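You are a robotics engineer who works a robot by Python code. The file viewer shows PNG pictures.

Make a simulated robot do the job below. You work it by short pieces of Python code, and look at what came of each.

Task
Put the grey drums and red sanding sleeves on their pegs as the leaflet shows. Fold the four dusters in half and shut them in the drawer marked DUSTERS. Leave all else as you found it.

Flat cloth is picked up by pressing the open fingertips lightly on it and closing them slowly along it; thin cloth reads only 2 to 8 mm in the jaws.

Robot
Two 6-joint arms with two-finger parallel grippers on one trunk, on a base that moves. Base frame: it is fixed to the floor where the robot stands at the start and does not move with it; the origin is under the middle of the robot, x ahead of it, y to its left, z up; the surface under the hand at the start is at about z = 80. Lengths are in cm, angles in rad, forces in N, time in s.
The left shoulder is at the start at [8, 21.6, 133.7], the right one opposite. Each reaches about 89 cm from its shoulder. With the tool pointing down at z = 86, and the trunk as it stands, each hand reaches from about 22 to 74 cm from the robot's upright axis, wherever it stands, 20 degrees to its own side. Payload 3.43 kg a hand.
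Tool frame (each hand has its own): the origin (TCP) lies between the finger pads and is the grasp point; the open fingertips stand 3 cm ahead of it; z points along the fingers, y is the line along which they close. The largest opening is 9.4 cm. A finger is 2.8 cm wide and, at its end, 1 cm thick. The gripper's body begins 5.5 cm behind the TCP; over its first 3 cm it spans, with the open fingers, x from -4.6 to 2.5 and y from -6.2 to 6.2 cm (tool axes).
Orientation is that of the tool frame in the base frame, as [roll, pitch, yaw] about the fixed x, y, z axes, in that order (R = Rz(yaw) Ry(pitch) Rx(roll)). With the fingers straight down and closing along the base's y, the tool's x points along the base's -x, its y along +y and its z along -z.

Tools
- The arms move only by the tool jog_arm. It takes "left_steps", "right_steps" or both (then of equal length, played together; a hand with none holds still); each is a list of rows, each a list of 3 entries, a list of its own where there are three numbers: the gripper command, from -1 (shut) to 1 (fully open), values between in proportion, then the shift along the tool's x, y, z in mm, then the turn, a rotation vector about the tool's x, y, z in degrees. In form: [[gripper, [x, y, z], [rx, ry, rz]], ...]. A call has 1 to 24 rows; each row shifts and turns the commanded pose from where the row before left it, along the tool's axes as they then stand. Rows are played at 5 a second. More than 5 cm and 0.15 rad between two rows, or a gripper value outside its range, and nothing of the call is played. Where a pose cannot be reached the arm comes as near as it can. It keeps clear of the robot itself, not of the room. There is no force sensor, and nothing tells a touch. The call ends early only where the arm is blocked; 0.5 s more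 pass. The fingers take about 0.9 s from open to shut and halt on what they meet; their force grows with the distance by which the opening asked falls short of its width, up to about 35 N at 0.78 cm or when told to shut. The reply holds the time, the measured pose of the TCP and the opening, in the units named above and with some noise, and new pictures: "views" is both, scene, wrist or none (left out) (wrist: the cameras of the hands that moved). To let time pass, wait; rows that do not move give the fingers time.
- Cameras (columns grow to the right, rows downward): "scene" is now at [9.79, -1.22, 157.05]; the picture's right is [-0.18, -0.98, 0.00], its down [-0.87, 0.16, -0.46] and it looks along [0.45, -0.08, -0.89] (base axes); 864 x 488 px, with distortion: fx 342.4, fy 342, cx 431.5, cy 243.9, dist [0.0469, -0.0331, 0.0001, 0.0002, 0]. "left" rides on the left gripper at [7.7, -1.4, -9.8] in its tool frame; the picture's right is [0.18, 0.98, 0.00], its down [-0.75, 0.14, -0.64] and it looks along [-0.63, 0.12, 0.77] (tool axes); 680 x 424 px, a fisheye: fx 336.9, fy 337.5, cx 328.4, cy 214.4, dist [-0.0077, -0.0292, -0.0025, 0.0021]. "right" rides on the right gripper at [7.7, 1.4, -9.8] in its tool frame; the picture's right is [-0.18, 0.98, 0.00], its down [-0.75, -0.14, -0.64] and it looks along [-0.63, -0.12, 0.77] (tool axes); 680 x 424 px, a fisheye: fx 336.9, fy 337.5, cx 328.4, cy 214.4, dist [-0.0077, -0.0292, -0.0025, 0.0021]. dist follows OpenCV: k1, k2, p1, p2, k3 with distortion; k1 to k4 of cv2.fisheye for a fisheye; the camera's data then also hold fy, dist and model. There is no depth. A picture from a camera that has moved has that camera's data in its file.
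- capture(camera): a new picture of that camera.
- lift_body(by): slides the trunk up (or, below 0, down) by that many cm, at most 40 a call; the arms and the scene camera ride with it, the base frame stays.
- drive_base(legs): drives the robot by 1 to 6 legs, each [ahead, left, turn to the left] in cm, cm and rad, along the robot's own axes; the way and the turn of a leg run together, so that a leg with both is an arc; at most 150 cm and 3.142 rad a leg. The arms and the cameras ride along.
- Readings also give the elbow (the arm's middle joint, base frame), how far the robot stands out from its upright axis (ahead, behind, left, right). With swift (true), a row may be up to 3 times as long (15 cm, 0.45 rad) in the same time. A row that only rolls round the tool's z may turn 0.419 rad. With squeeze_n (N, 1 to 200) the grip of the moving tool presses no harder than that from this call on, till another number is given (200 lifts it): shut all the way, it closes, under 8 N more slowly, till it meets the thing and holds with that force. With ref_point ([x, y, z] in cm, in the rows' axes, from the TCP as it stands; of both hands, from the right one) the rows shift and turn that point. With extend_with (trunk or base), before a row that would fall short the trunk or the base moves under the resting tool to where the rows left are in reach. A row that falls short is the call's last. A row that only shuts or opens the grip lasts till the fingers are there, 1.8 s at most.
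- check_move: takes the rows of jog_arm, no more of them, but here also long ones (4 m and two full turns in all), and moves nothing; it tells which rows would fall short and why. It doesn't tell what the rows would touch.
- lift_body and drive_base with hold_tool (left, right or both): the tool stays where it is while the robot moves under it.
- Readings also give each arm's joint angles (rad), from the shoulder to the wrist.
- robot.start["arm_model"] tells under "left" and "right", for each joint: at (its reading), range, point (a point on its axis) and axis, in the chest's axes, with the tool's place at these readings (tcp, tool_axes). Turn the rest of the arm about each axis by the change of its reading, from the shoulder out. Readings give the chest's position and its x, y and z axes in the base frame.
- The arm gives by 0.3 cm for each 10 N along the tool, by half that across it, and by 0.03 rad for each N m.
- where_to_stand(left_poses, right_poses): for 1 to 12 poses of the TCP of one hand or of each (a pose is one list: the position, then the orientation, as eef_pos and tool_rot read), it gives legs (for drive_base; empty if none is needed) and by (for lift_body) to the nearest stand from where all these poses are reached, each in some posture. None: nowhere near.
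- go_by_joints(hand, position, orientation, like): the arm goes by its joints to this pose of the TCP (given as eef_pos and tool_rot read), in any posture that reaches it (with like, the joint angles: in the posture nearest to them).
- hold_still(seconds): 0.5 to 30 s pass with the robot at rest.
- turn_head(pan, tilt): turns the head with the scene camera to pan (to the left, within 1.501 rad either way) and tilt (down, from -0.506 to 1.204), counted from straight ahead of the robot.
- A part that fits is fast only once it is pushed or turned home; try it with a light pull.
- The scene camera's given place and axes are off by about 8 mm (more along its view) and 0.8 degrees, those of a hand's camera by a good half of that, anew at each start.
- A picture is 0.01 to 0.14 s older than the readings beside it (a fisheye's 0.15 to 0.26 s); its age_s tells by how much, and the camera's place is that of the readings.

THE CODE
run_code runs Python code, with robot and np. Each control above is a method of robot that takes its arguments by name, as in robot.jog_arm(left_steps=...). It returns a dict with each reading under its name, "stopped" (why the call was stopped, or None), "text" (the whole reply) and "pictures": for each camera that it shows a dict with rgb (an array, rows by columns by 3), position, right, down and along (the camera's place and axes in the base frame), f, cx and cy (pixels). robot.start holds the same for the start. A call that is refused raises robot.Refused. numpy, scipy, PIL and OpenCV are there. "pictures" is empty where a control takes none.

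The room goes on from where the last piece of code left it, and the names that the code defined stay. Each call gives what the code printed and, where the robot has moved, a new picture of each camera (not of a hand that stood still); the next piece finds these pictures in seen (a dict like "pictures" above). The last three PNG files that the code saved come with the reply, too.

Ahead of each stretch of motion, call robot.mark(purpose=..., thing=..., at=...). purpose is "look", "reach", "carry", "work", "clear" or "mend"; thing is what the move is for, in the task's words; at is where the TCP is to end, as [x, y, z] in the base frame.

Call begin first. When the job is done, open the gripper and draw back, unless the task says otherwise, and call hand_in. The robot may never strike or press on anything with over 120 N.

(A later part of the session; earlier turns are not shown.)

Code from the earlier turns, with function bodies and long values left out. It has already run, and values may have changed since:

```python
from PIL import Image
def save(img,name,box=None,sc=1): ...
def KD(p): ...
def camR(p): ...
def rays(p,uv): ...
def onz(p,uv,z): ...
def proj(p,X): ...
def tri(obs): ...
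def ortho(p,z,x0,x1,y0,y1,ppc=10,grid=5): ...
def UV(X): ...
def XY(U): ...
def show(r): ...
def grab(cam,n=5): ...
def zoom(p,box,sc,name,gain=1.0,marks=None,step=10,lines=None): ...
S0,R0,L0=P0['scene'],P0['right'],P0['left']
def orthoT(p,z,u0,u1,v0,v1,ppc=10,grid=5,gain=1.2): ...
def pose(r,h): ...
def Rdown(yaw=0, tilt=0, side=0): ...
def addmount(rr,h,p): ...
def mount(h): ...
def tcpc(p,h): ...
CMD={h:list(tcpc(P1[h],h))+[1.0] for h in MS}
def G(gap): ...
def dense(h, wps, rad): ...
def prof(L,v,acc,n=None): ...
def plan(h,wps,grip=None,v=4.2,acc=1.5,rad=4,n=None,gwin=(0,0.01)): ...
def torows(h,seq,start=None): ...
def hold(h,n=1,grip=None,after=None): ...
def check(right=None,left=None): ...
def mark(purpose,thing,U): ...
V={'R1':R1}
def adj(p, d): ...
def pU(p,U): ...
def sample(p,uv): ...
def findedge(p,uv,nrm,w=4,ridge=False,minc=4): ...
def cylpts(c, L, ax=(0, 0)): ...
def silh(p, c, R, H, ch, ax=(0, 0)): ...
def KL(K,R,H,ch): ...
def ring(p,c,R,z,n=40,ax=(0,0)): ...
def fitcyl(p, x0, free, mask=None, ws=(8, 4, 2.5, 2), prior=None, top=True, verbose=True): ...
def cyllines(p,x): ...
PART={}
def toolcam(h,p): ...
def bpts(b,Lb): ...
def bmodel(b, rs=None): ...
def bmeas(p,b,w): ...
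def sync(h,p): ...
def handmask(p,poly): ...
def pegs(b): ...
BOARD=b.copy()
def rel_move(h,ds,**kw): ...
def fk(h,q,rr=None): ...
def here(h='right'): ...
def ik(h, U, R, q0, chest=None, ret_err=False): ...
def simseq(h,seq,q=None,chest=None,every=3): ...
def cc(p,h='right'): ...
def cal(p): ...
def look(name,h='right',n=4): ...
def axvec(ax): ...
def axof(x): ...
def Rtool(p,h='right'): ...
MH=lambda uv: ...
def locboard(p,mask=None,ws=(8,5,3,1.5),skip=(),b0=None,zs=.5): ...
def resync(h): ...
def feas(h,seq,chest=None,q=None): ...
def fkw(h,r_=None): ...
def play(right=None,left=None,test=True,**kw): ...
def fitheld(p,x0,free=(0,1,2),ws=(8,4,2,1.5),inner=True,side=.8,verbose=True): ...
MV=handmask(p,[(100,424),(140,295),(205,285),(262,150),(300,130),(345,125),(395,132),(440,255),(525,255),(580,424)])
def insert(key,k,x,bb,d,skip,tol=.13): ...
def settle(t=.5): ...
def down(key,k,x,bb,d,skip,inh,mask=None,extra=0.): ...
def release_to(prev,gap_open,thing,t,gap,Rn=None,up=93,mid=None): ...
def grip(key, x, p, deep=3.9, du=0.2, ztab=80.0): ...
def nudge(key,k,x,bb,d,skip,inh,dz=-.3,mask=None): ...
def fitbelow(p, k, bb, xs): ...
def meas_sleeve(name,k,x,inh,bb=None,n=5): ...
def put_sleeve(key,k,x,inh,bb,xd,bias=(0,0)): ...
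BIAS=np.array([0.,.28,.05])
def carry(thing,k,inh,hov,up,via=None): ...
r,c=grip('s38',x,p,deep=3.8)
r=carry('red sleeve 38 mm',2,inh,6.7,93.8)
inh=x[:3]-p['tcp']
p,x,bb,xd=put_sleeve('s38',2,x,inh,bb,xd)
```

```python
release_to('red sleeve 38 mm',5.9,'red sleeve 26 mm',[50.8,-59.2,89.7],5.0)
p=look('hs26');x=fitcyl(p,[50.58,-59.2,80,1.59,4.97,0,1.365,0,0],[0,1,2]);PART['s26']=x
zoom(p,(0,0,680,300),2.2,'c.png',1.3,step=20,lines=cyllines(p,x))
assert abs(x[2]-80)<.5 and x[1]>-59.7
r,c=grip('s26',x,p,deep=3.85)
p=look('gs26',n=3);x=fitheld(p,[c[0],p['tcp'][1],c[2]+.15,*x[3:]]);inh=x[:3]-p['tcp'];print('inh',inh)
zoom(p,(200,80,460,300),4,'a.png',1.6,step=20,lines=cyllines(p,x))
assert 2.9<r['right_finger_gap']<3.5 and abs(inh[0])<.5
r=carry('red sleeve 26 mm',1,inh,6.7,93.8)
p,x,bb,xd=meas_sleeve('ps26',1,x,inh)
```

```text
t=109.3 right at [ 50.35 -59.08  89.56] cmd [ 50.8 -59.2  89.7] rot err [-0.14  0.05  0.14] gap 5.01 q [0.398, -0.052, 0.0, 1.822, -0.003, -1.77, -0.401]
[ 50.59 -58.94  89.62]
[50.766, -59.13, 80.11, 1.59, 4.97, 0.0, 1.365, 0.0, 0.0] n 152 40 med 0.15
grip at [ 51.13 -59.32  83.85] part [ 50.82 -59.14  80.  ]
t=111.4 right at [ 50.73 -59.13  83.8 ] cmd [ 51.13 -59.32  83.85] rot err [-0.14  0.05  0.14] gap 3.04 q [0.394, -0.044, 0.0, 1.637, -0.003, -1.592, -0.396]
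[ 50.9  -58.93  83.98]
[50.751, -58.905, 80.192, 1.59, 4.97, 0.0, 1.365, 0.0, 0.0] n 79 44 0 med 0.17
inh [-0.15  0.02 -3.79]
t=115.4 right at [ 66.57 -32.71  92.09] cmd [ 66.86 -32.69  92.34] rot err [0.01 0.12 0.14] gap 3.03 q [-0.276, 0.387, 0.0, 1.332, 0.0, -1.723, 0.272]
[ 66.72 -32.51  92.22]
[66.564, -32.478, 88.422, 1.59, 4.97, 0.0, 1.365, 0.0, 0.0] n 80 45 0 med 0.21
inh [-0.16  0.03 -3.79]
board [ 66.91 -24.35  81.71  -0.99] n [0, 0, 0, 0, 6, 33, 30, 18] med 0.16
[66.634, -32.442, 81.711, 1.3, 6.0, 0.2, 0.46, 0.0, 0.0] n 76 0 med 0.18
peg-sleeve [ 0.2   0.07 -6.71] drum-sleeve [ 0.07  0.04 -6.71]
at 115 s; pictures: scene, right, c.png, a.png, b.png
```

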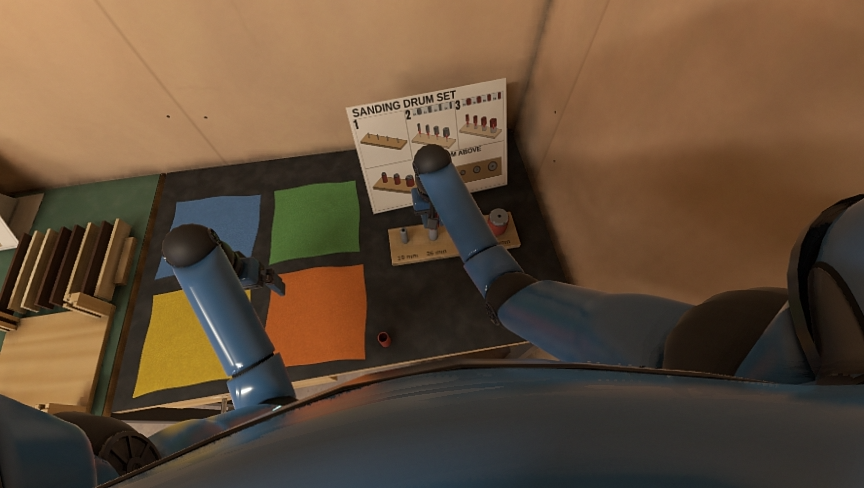

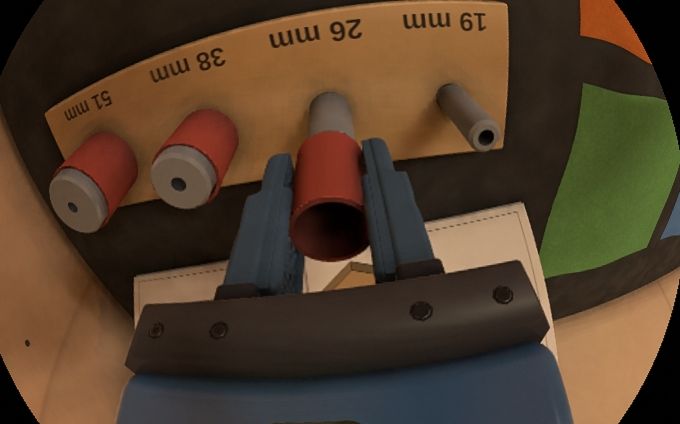

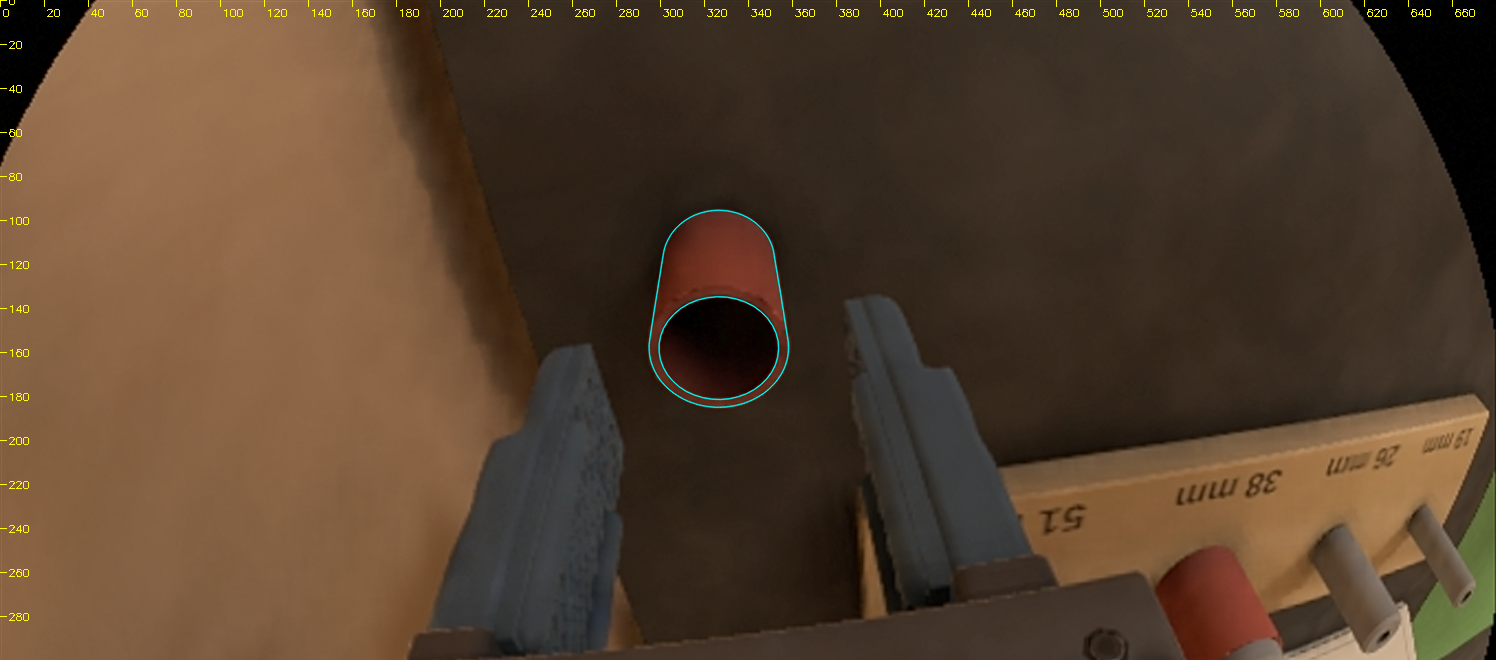

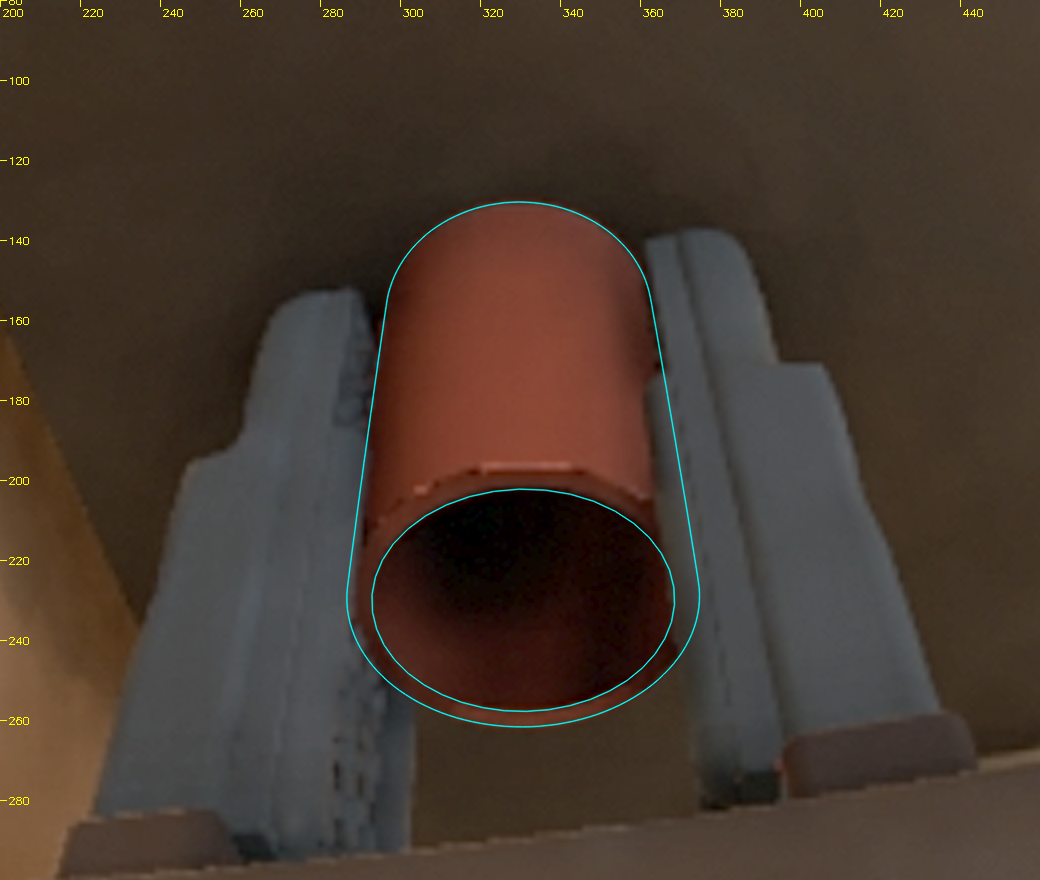

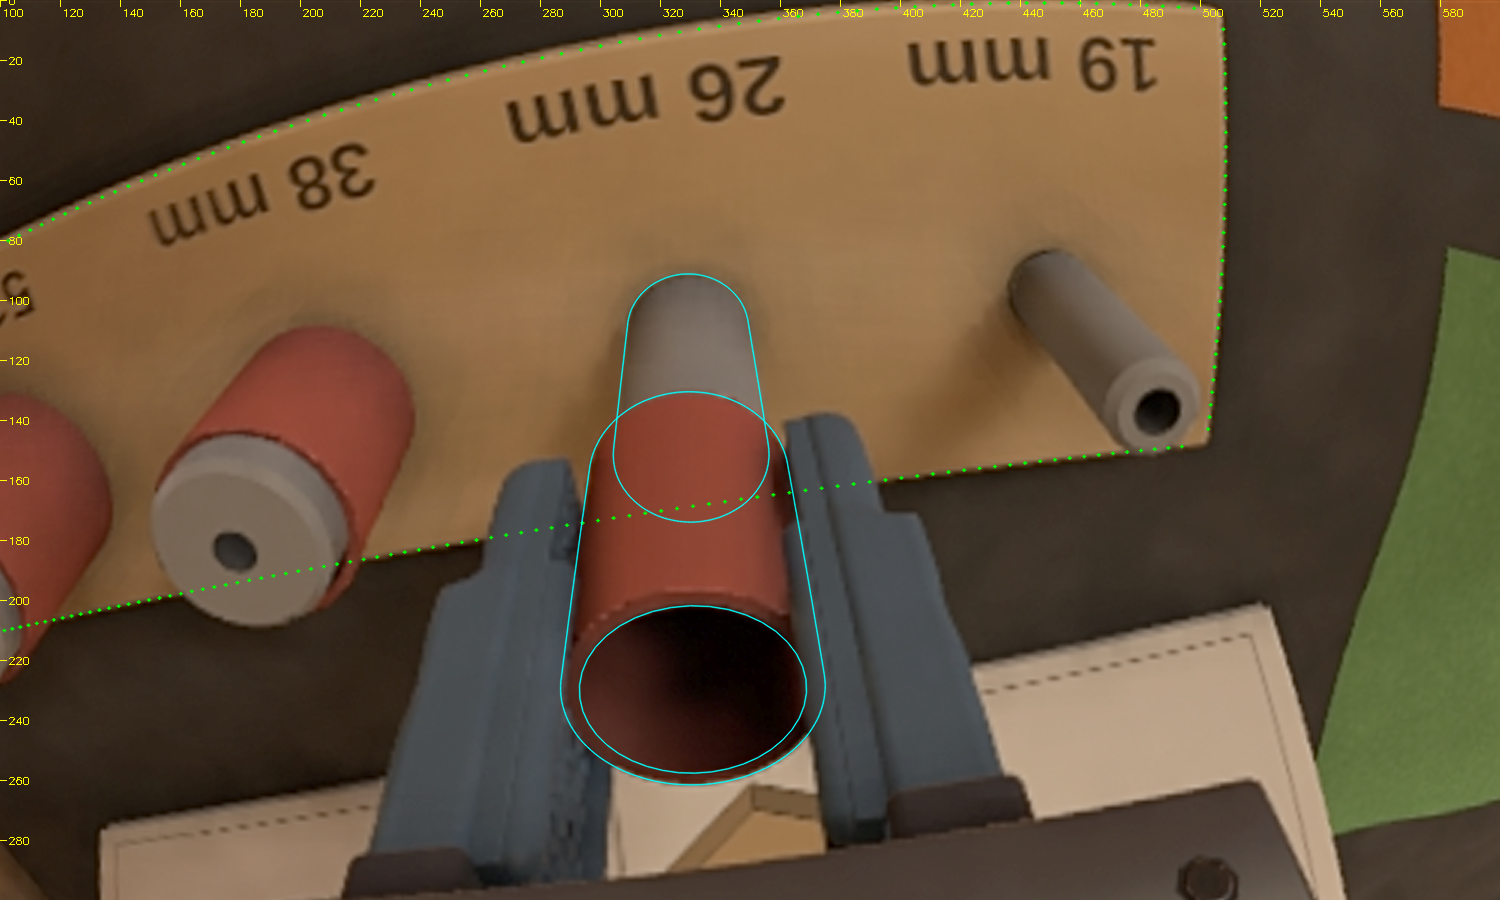

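```python
inh=x[:3]-p['tcp'];bb[2]=81.8;xd[2]=81.8;xd[0]-=.03;bb[0]-=.05
p,x,bb,xd=put_sleeve('s26',1,x,inh,bb,xd)
```

```text
t=116.7 right at [ 66.78 -32.54  90.73] cmd [ 66.94 -32.64  90.74] rot err [-0.09  0.52  0.09] gap 3.03 q [-0.279, 0.396, 0.0, 1.274, -0.003, -1.677, 0.278]
[66.777, -32.334, 87.009, 1.59, 4.97, 0.0, 1.365, 0.0, 0.0] n 80 45 0 med 0.17
shift in hand [ 0.01 -0.   -0.  ] arm error [-0.    0.29  0.06]
t=118.2 right at [ 66.74 -32.52  85.6 ] cmd [ 66.94 -32.64  85.67] rot err [-0.05  0.14  0.08] gap 3.03 q [-0.278, 0.408, 0.0, 1.098, 0.0, -1.508, 0.274]
[66.756, -32.325, 81.987, 1.59, 4.97, 0.0, 1.365, 0.0, 0.0] n 51 32 0 med 0.23
shift in hand [ 0.02  0.   -0.02]
board [ 66.89 -24.36  81.76  -0.85] n [0, 0, 0, 0, 70, 18, 28, 11] med 0.21
peg-sleeve [ 0.02 -0.09 -0.23]
at 118 s; pictures: scene, right, b.png
```

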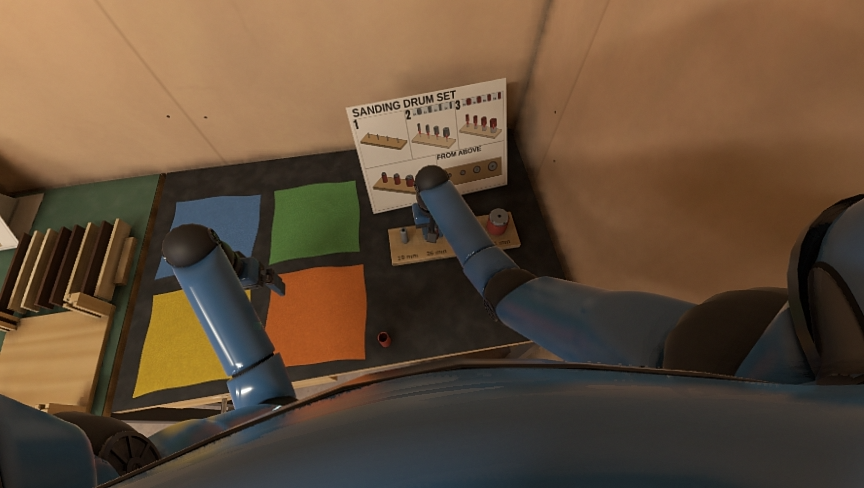

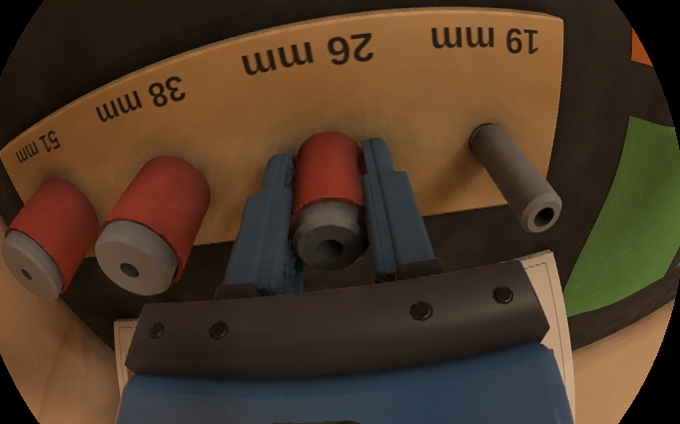

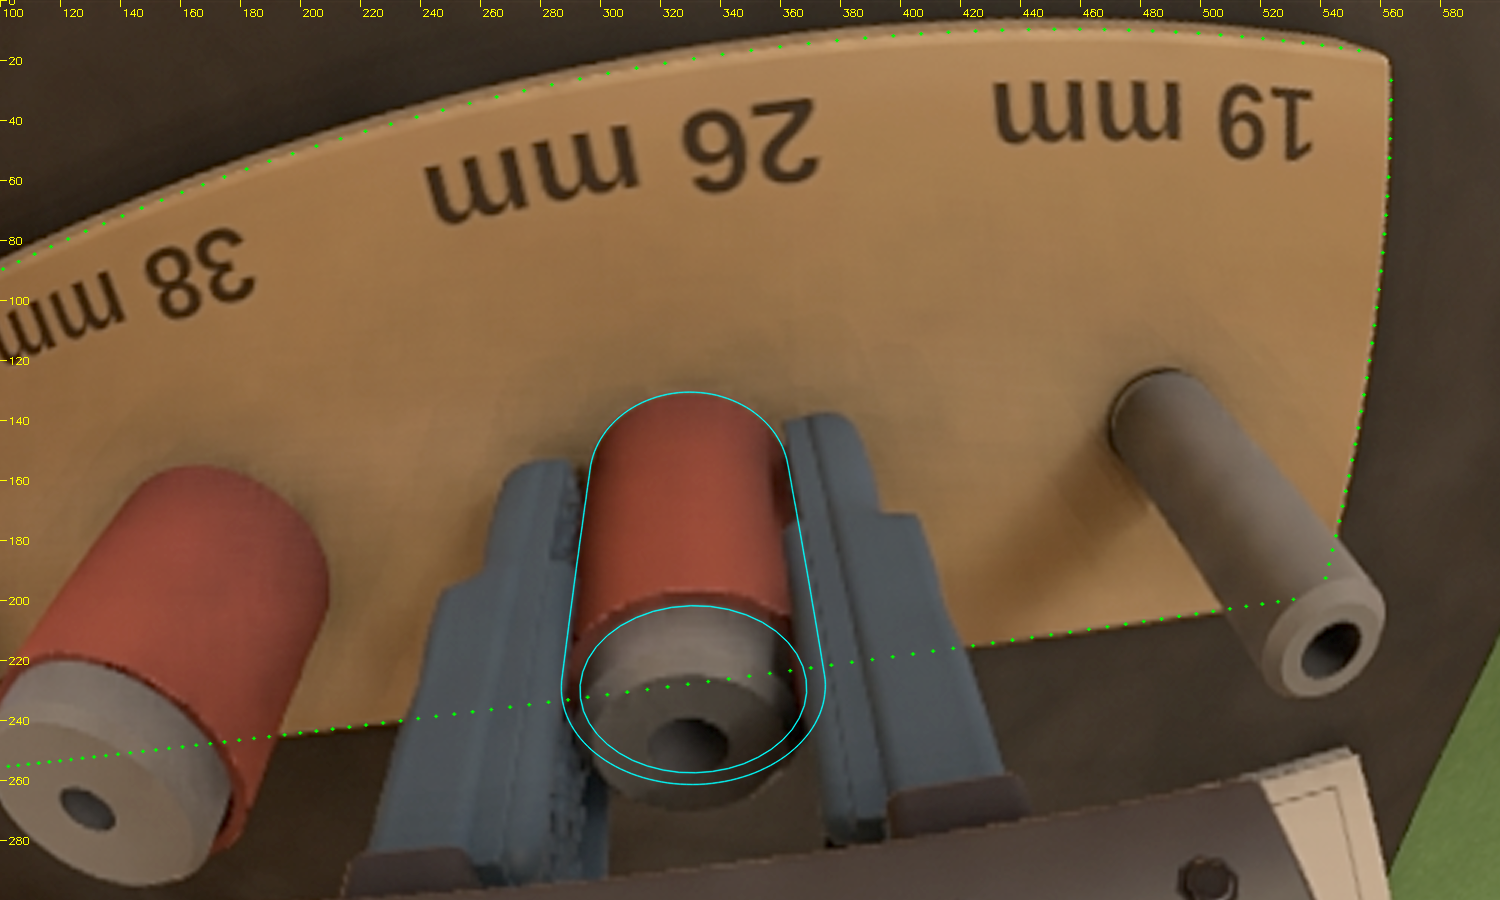

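```python
release_to('red sleeve 26 mm',4.7,'red sleeve 19 mm',[40.8,-15.7,89.7],4.4)
p=look('hs19');x=fitcyl(p,[40.52,-15.5,80,1.24,4.97,0,1.015,0,0],[0,1,2]);PART['s19']=x
zoom(p,(0,0,680,300),2.2,'c.png',1.3,step=20,lines=cyllines(p,x))
assert abs(x[2]-80)<.5
r,c=grip('s19',x,p,deep=3.85,du=.3)
p=look('gs19',n=3);x=fitheld(p,[c[0],p['tcp'][1],c[2]+.15,*x[3:]]);inh=x[:3]-p['tcp'];print('inh',inh)
zoom(p,(200,80,460,300),4,'a.png',1.6,step=20,lines=cyllines(p,x))
assert 2.2<r['right_finger_gap']<2.8 and abs(inh[0])<.5
r=carry('red sleeve 19 mm',0,inh,6.7,93.6)
M51=MV
p,x,bb,xd=meas_sleeve('ps19',0,x,inh)
```

```text
t=121.8 right at [ 40.52 -15.63  89.49] cmd [ 40.8 -15.7  89.7] rot err [-0.17  0.12  0.08] gap 4.42 q [-0.962, 0.04, 0.0, 1.723, -0.002, -1.765, 0.96]
[ 40.8  -15.51  89.71]
[40.343, -15.655, 79.815, 1.24, 4.97, 0.0, 1.015, 0.0, 0.0] n 148 40 med 0.16
grip at [ 40.56 -15.77  83.85] part [ 40.26 -15.64  80.  ]
t=124.0 right at [ 40.48 -15.75  83.63] cmd [ 40.56 -15.77  83.85] rot err [-0.15  0.18  0.08] gap 2.41 q [-0.965, 0.038, 0.0, 1.541, 0.0, -1.583, 0.962]
[ 40.56 -15.59  83.83]
[40.442, -15.57, 80.135, 1.24, 4.97, 0.0, 1.015, 0.0, 0.0] n 78 44 0 med 0.21
inh [-0.12  0.02 -3.7 ]
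t=127.6 right at [ 66.84 -24.29  92.09] cmd [ 66.97 -24.63  92.25] rot err [-0.05  0.14  0.08] gap 2.39 q [-0.429, 0.487, 0.0, 1.176, -0.002, -1.665, 0.428]
[ 67.05 -24.2   92.29]
[66.957, -24.175, 88.556, 1.24, 4.97, 0.0, 1.015, 0.0, 0.0] n 80 38 0 med 0.19
inh [-0.09  0.02 -3.74]
board [ 66.95 -24.48  81.92  -1.13] n [0, 0, 0, 0, 41, 42, 24, 22] med 0.28
[66.855, -24.495, 81.921, 0.95, 6.0, 0.2, 0.46, 0.0, 0.0] n 84 0 med 0.23
peg-sleeve [-0.   -0.31 -6.64] drum-sleeve [-0.1  -0.32 -6.64]
at 128 s; pictures: scene, right, c.png, a.png, b.png
```

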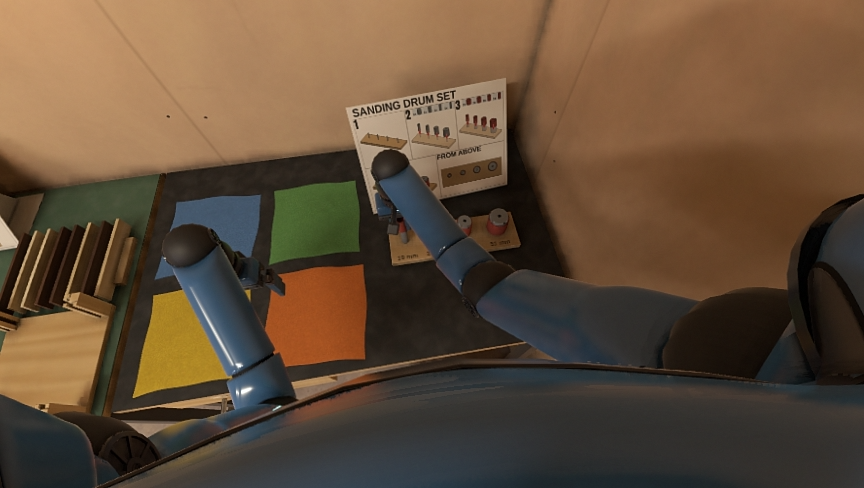

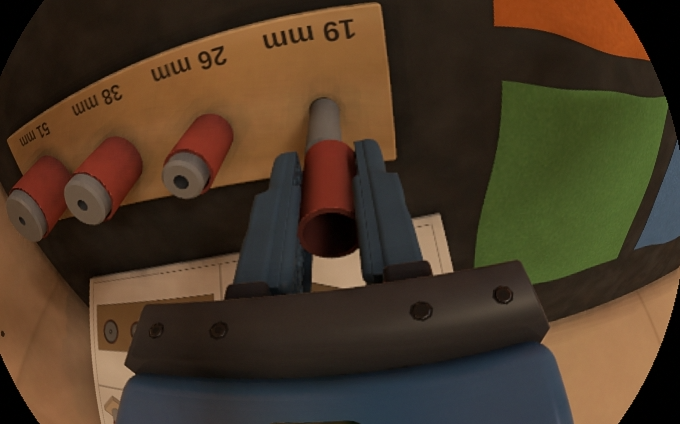

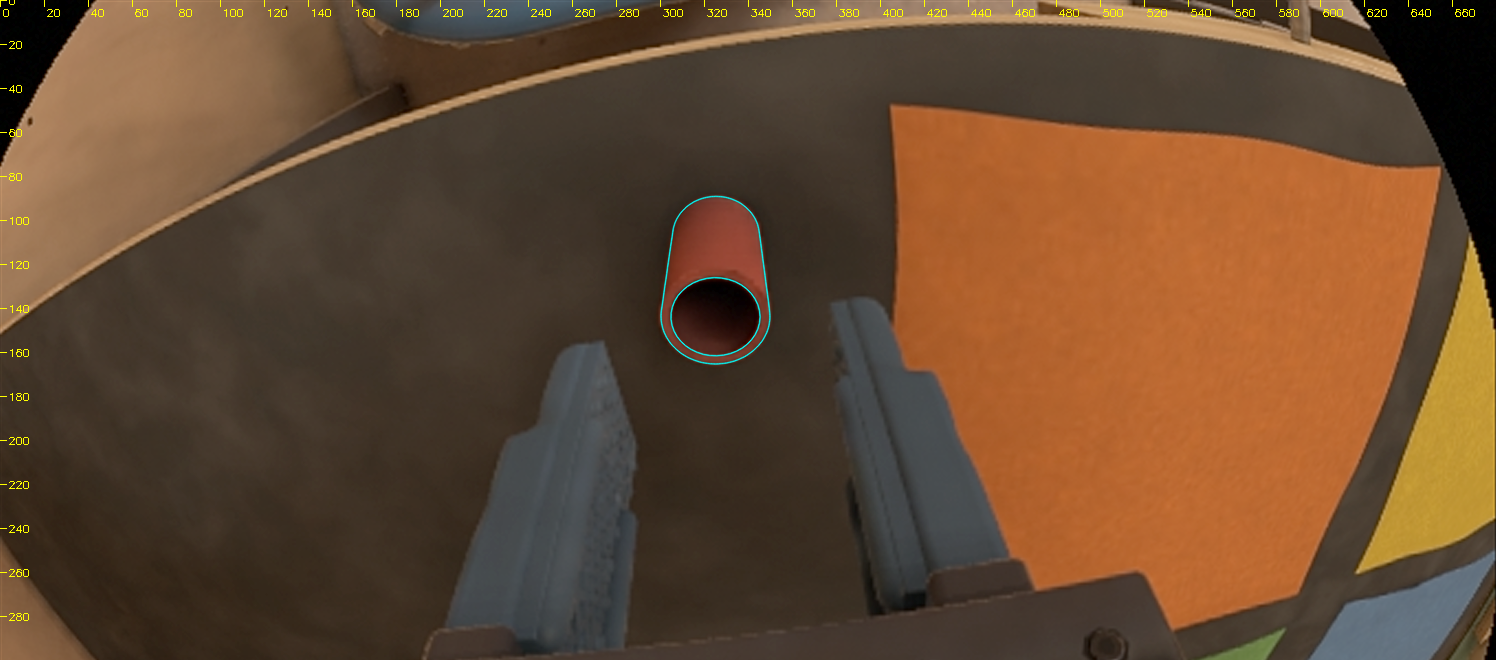

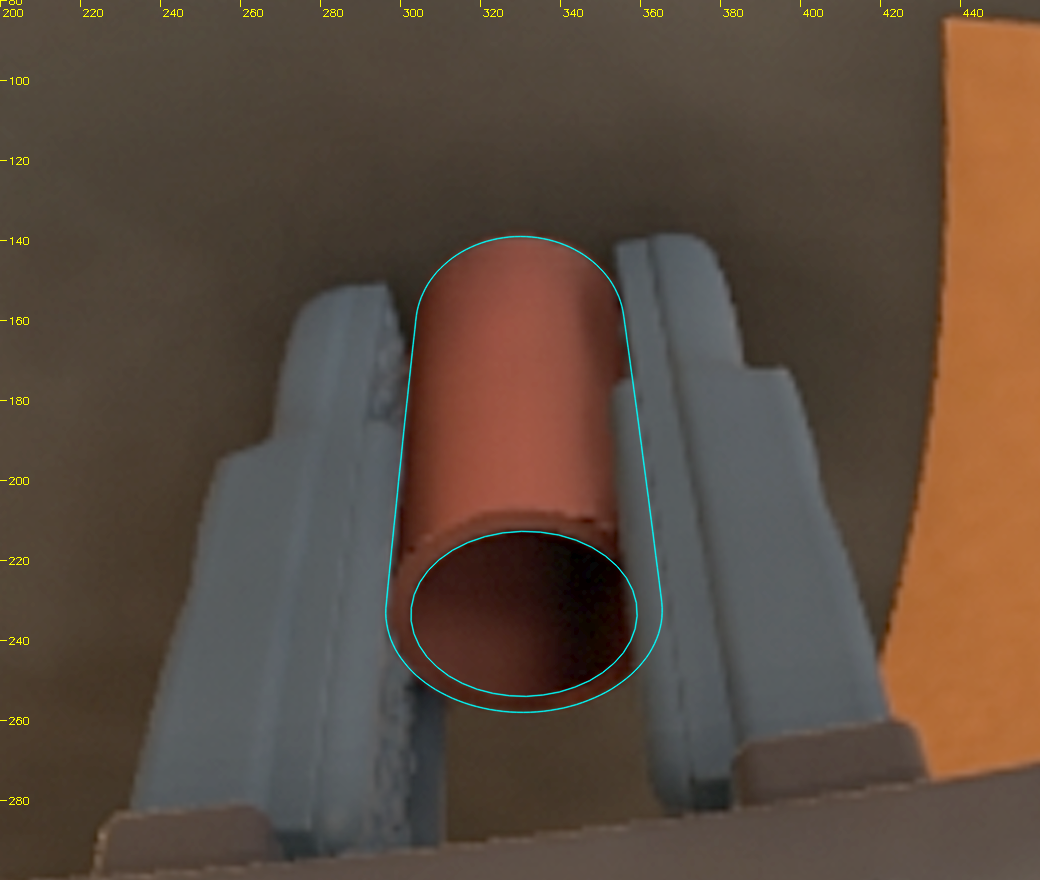

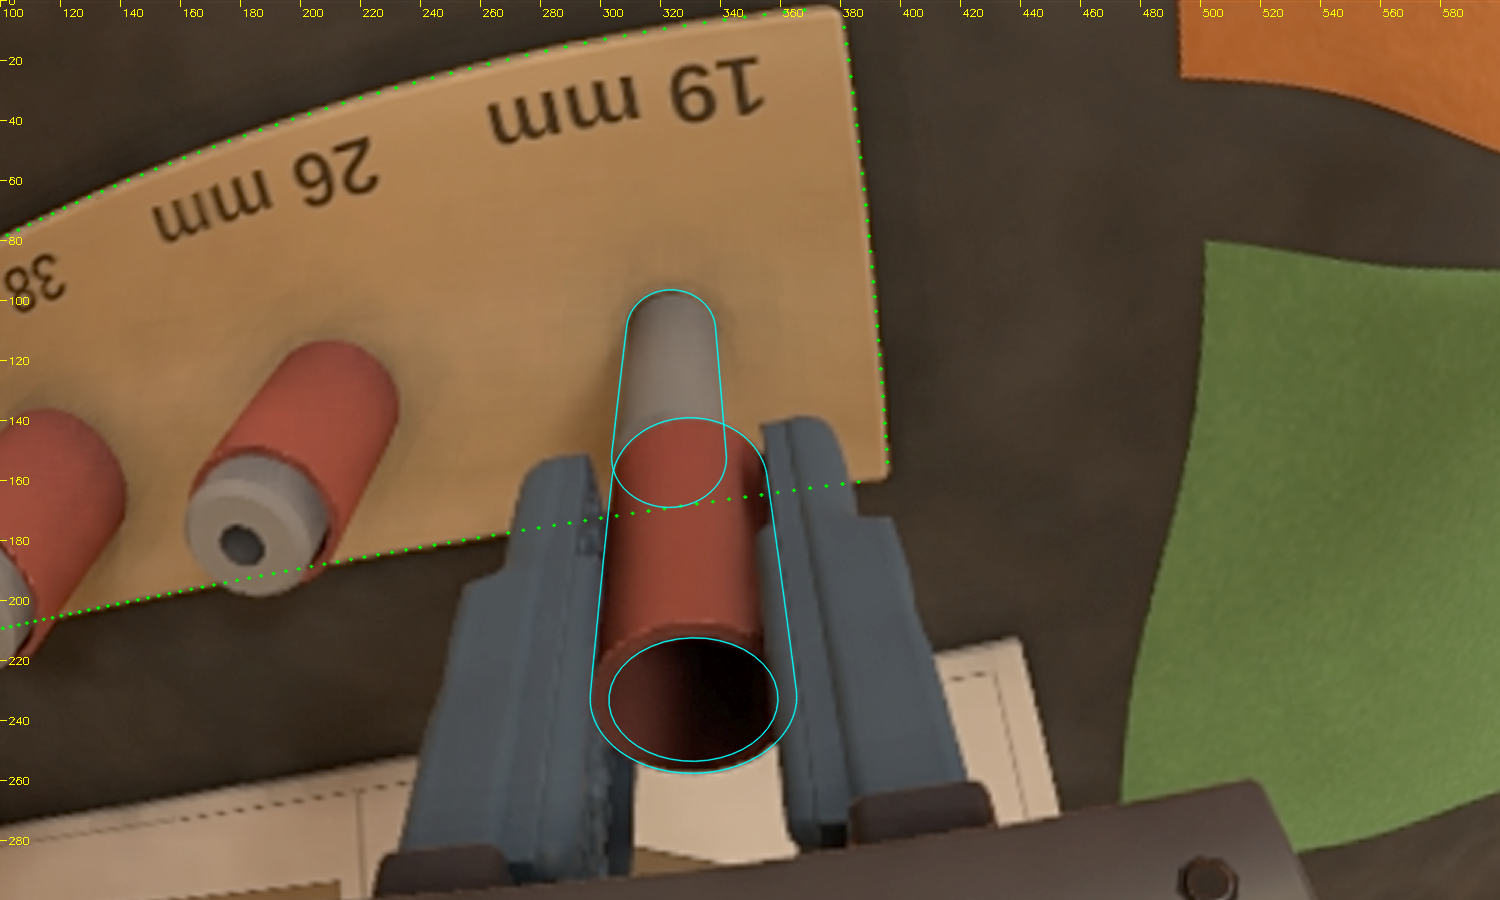

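```python
inh=x[:3]-p['tcp']
p,x,bb,xd=put_sleeve('s19',0,x,inh,bb,xd,bias=(0.02,-.06))
```

```text
[66.793, -24.524, 88.3, 1.24, 4.97, 0.0, 1.015, 0.0, 0.0] n 80 37 0 med 0.17
inh [-0.11  0.02 -3.72]
board [ 66.77 -24.45  81.95  -0.89] n [0, 0, 0, 0, 59, 38, 28, 22] med 0.19
[66.702, -24.45, 81.946, 0.95, 6.0, 0.2, 0.46, 0.0, 0.0] n 80 0 med 0.2
peg-sleeve [-0.02  0.08 -6.35] drum-sleeve [-0.09  0.07 -6.35]
t=130.1 right at [ 66.6  -24.53  90.26] cmd [ 66.84 -24.93  90.46] rot err [-0.05  0.14  0.08] gap 2.39 q [-0.426, 0.476, 0.0, 1.134, -0.002, -1.614, 0.422]
[66.599, -24.514, 86.648, 1.24, 4.97, 0.0, 1.015, 0.0, 0.0] n 79 40 0 med 0.2
shift in hand [-0.   -0.01  0.01] arm error [-0.15  0.41 -0.08]
t=131.8 right at [ 66.56 -24.7   85.6 ] cmd [ 66.84 -24.93  85.66] rot err [-0.05  0.14  0.08] gap 2.39 q [-0.424, 0.503, 0.0, 0.942, -0.002, -1.445, 0.421]
[66.757, -24.588, 81.895, 1.24, 4.97, 0.0, 1.015, 0.0, 0.0] n 51 36 0 med 0.17
shift in hand [ 0.05 -0.01 -0.09]
board [ 66.7  -24.49  82.17  -0.91] n [0, 0, 0, 0, 61, 28, 28, 3] med 0.09
peg-sleeve [-0.05  0.1   0.27]
at 132 s; pictures: scene, right, b.png
```

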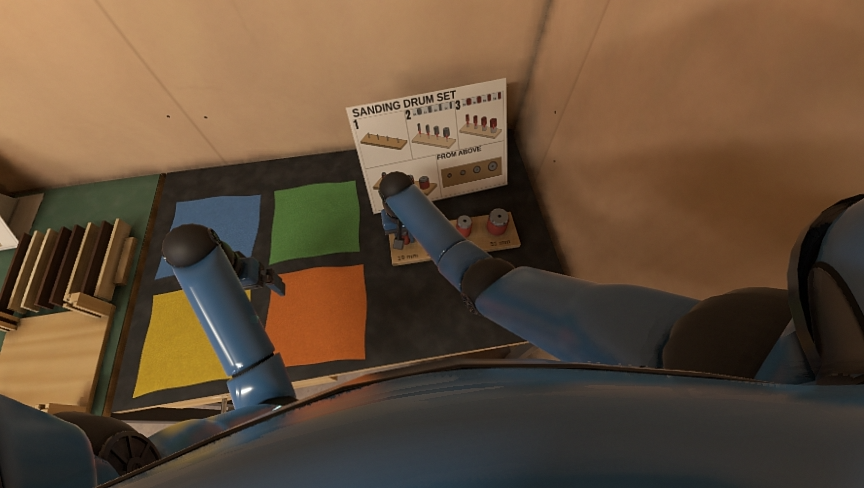

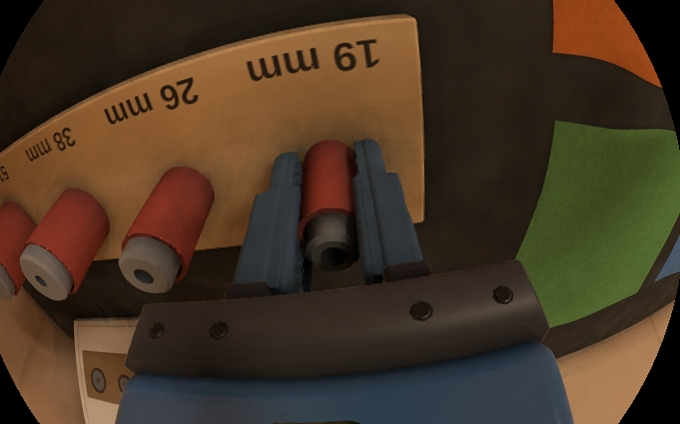

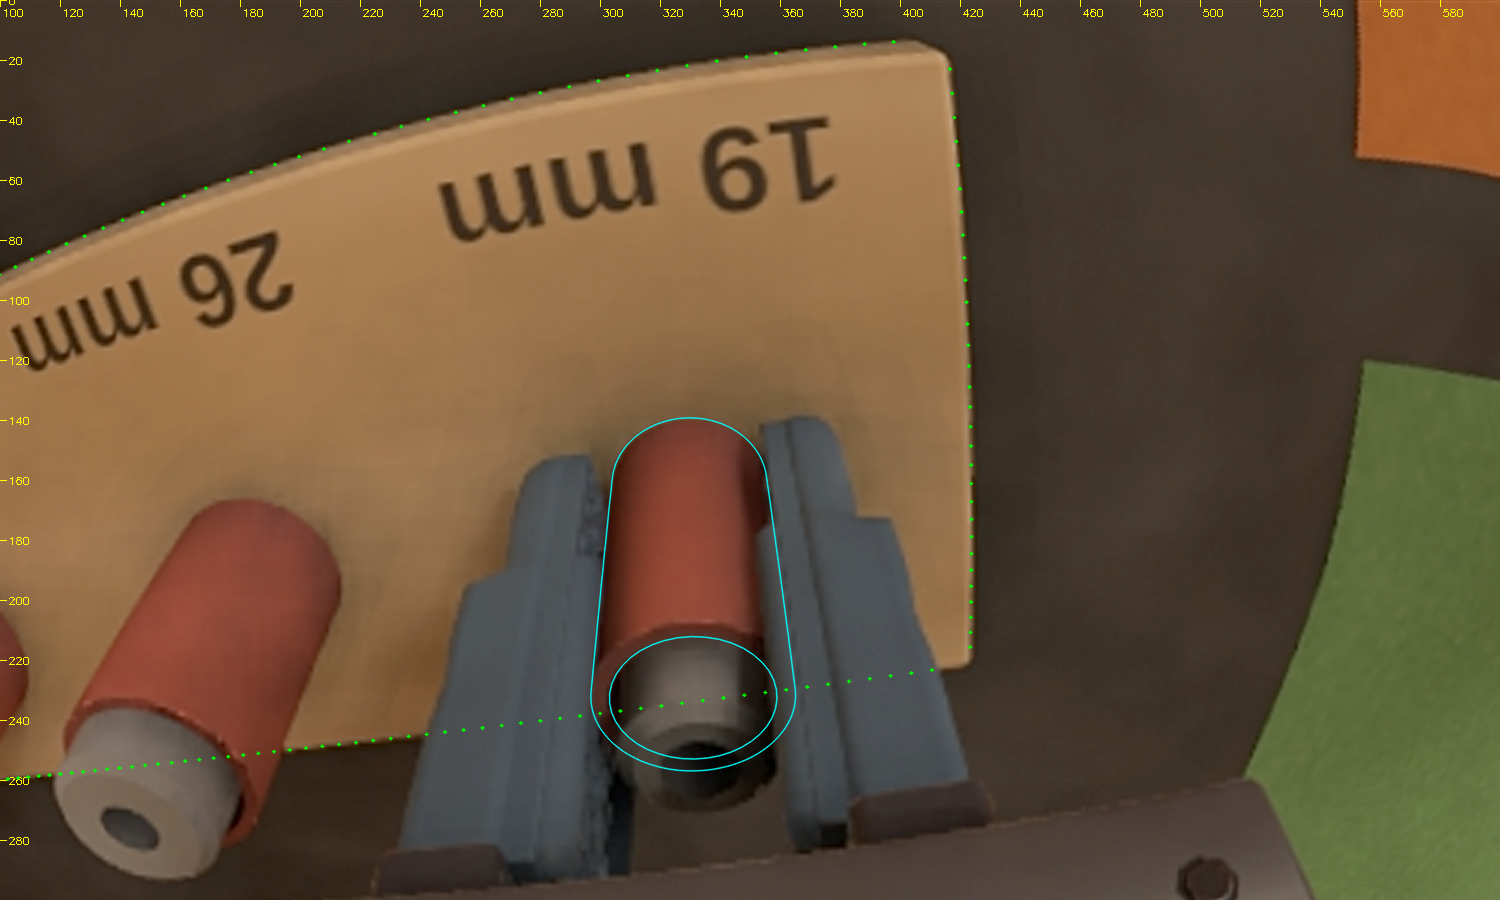

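```python
S2=grab('scene',6);L2=look('L2','left',6)
zoom(S2,(100,160,400,430),5,'a.png',1.3)
zoom(L2,(0,0,680,424),2.2,'b.png',1.3,step=20)
a_=zoom(S0,(295,265,485,345),6,None,1.5);b_=zoom(L0,(0,0,380,240),3,None,1.3,step=20)
Image.fromarray(np.vstack([a_,b_])).save('c.png')
```

```text
at 132 s; pictures: a.png, b.png, c.png
```

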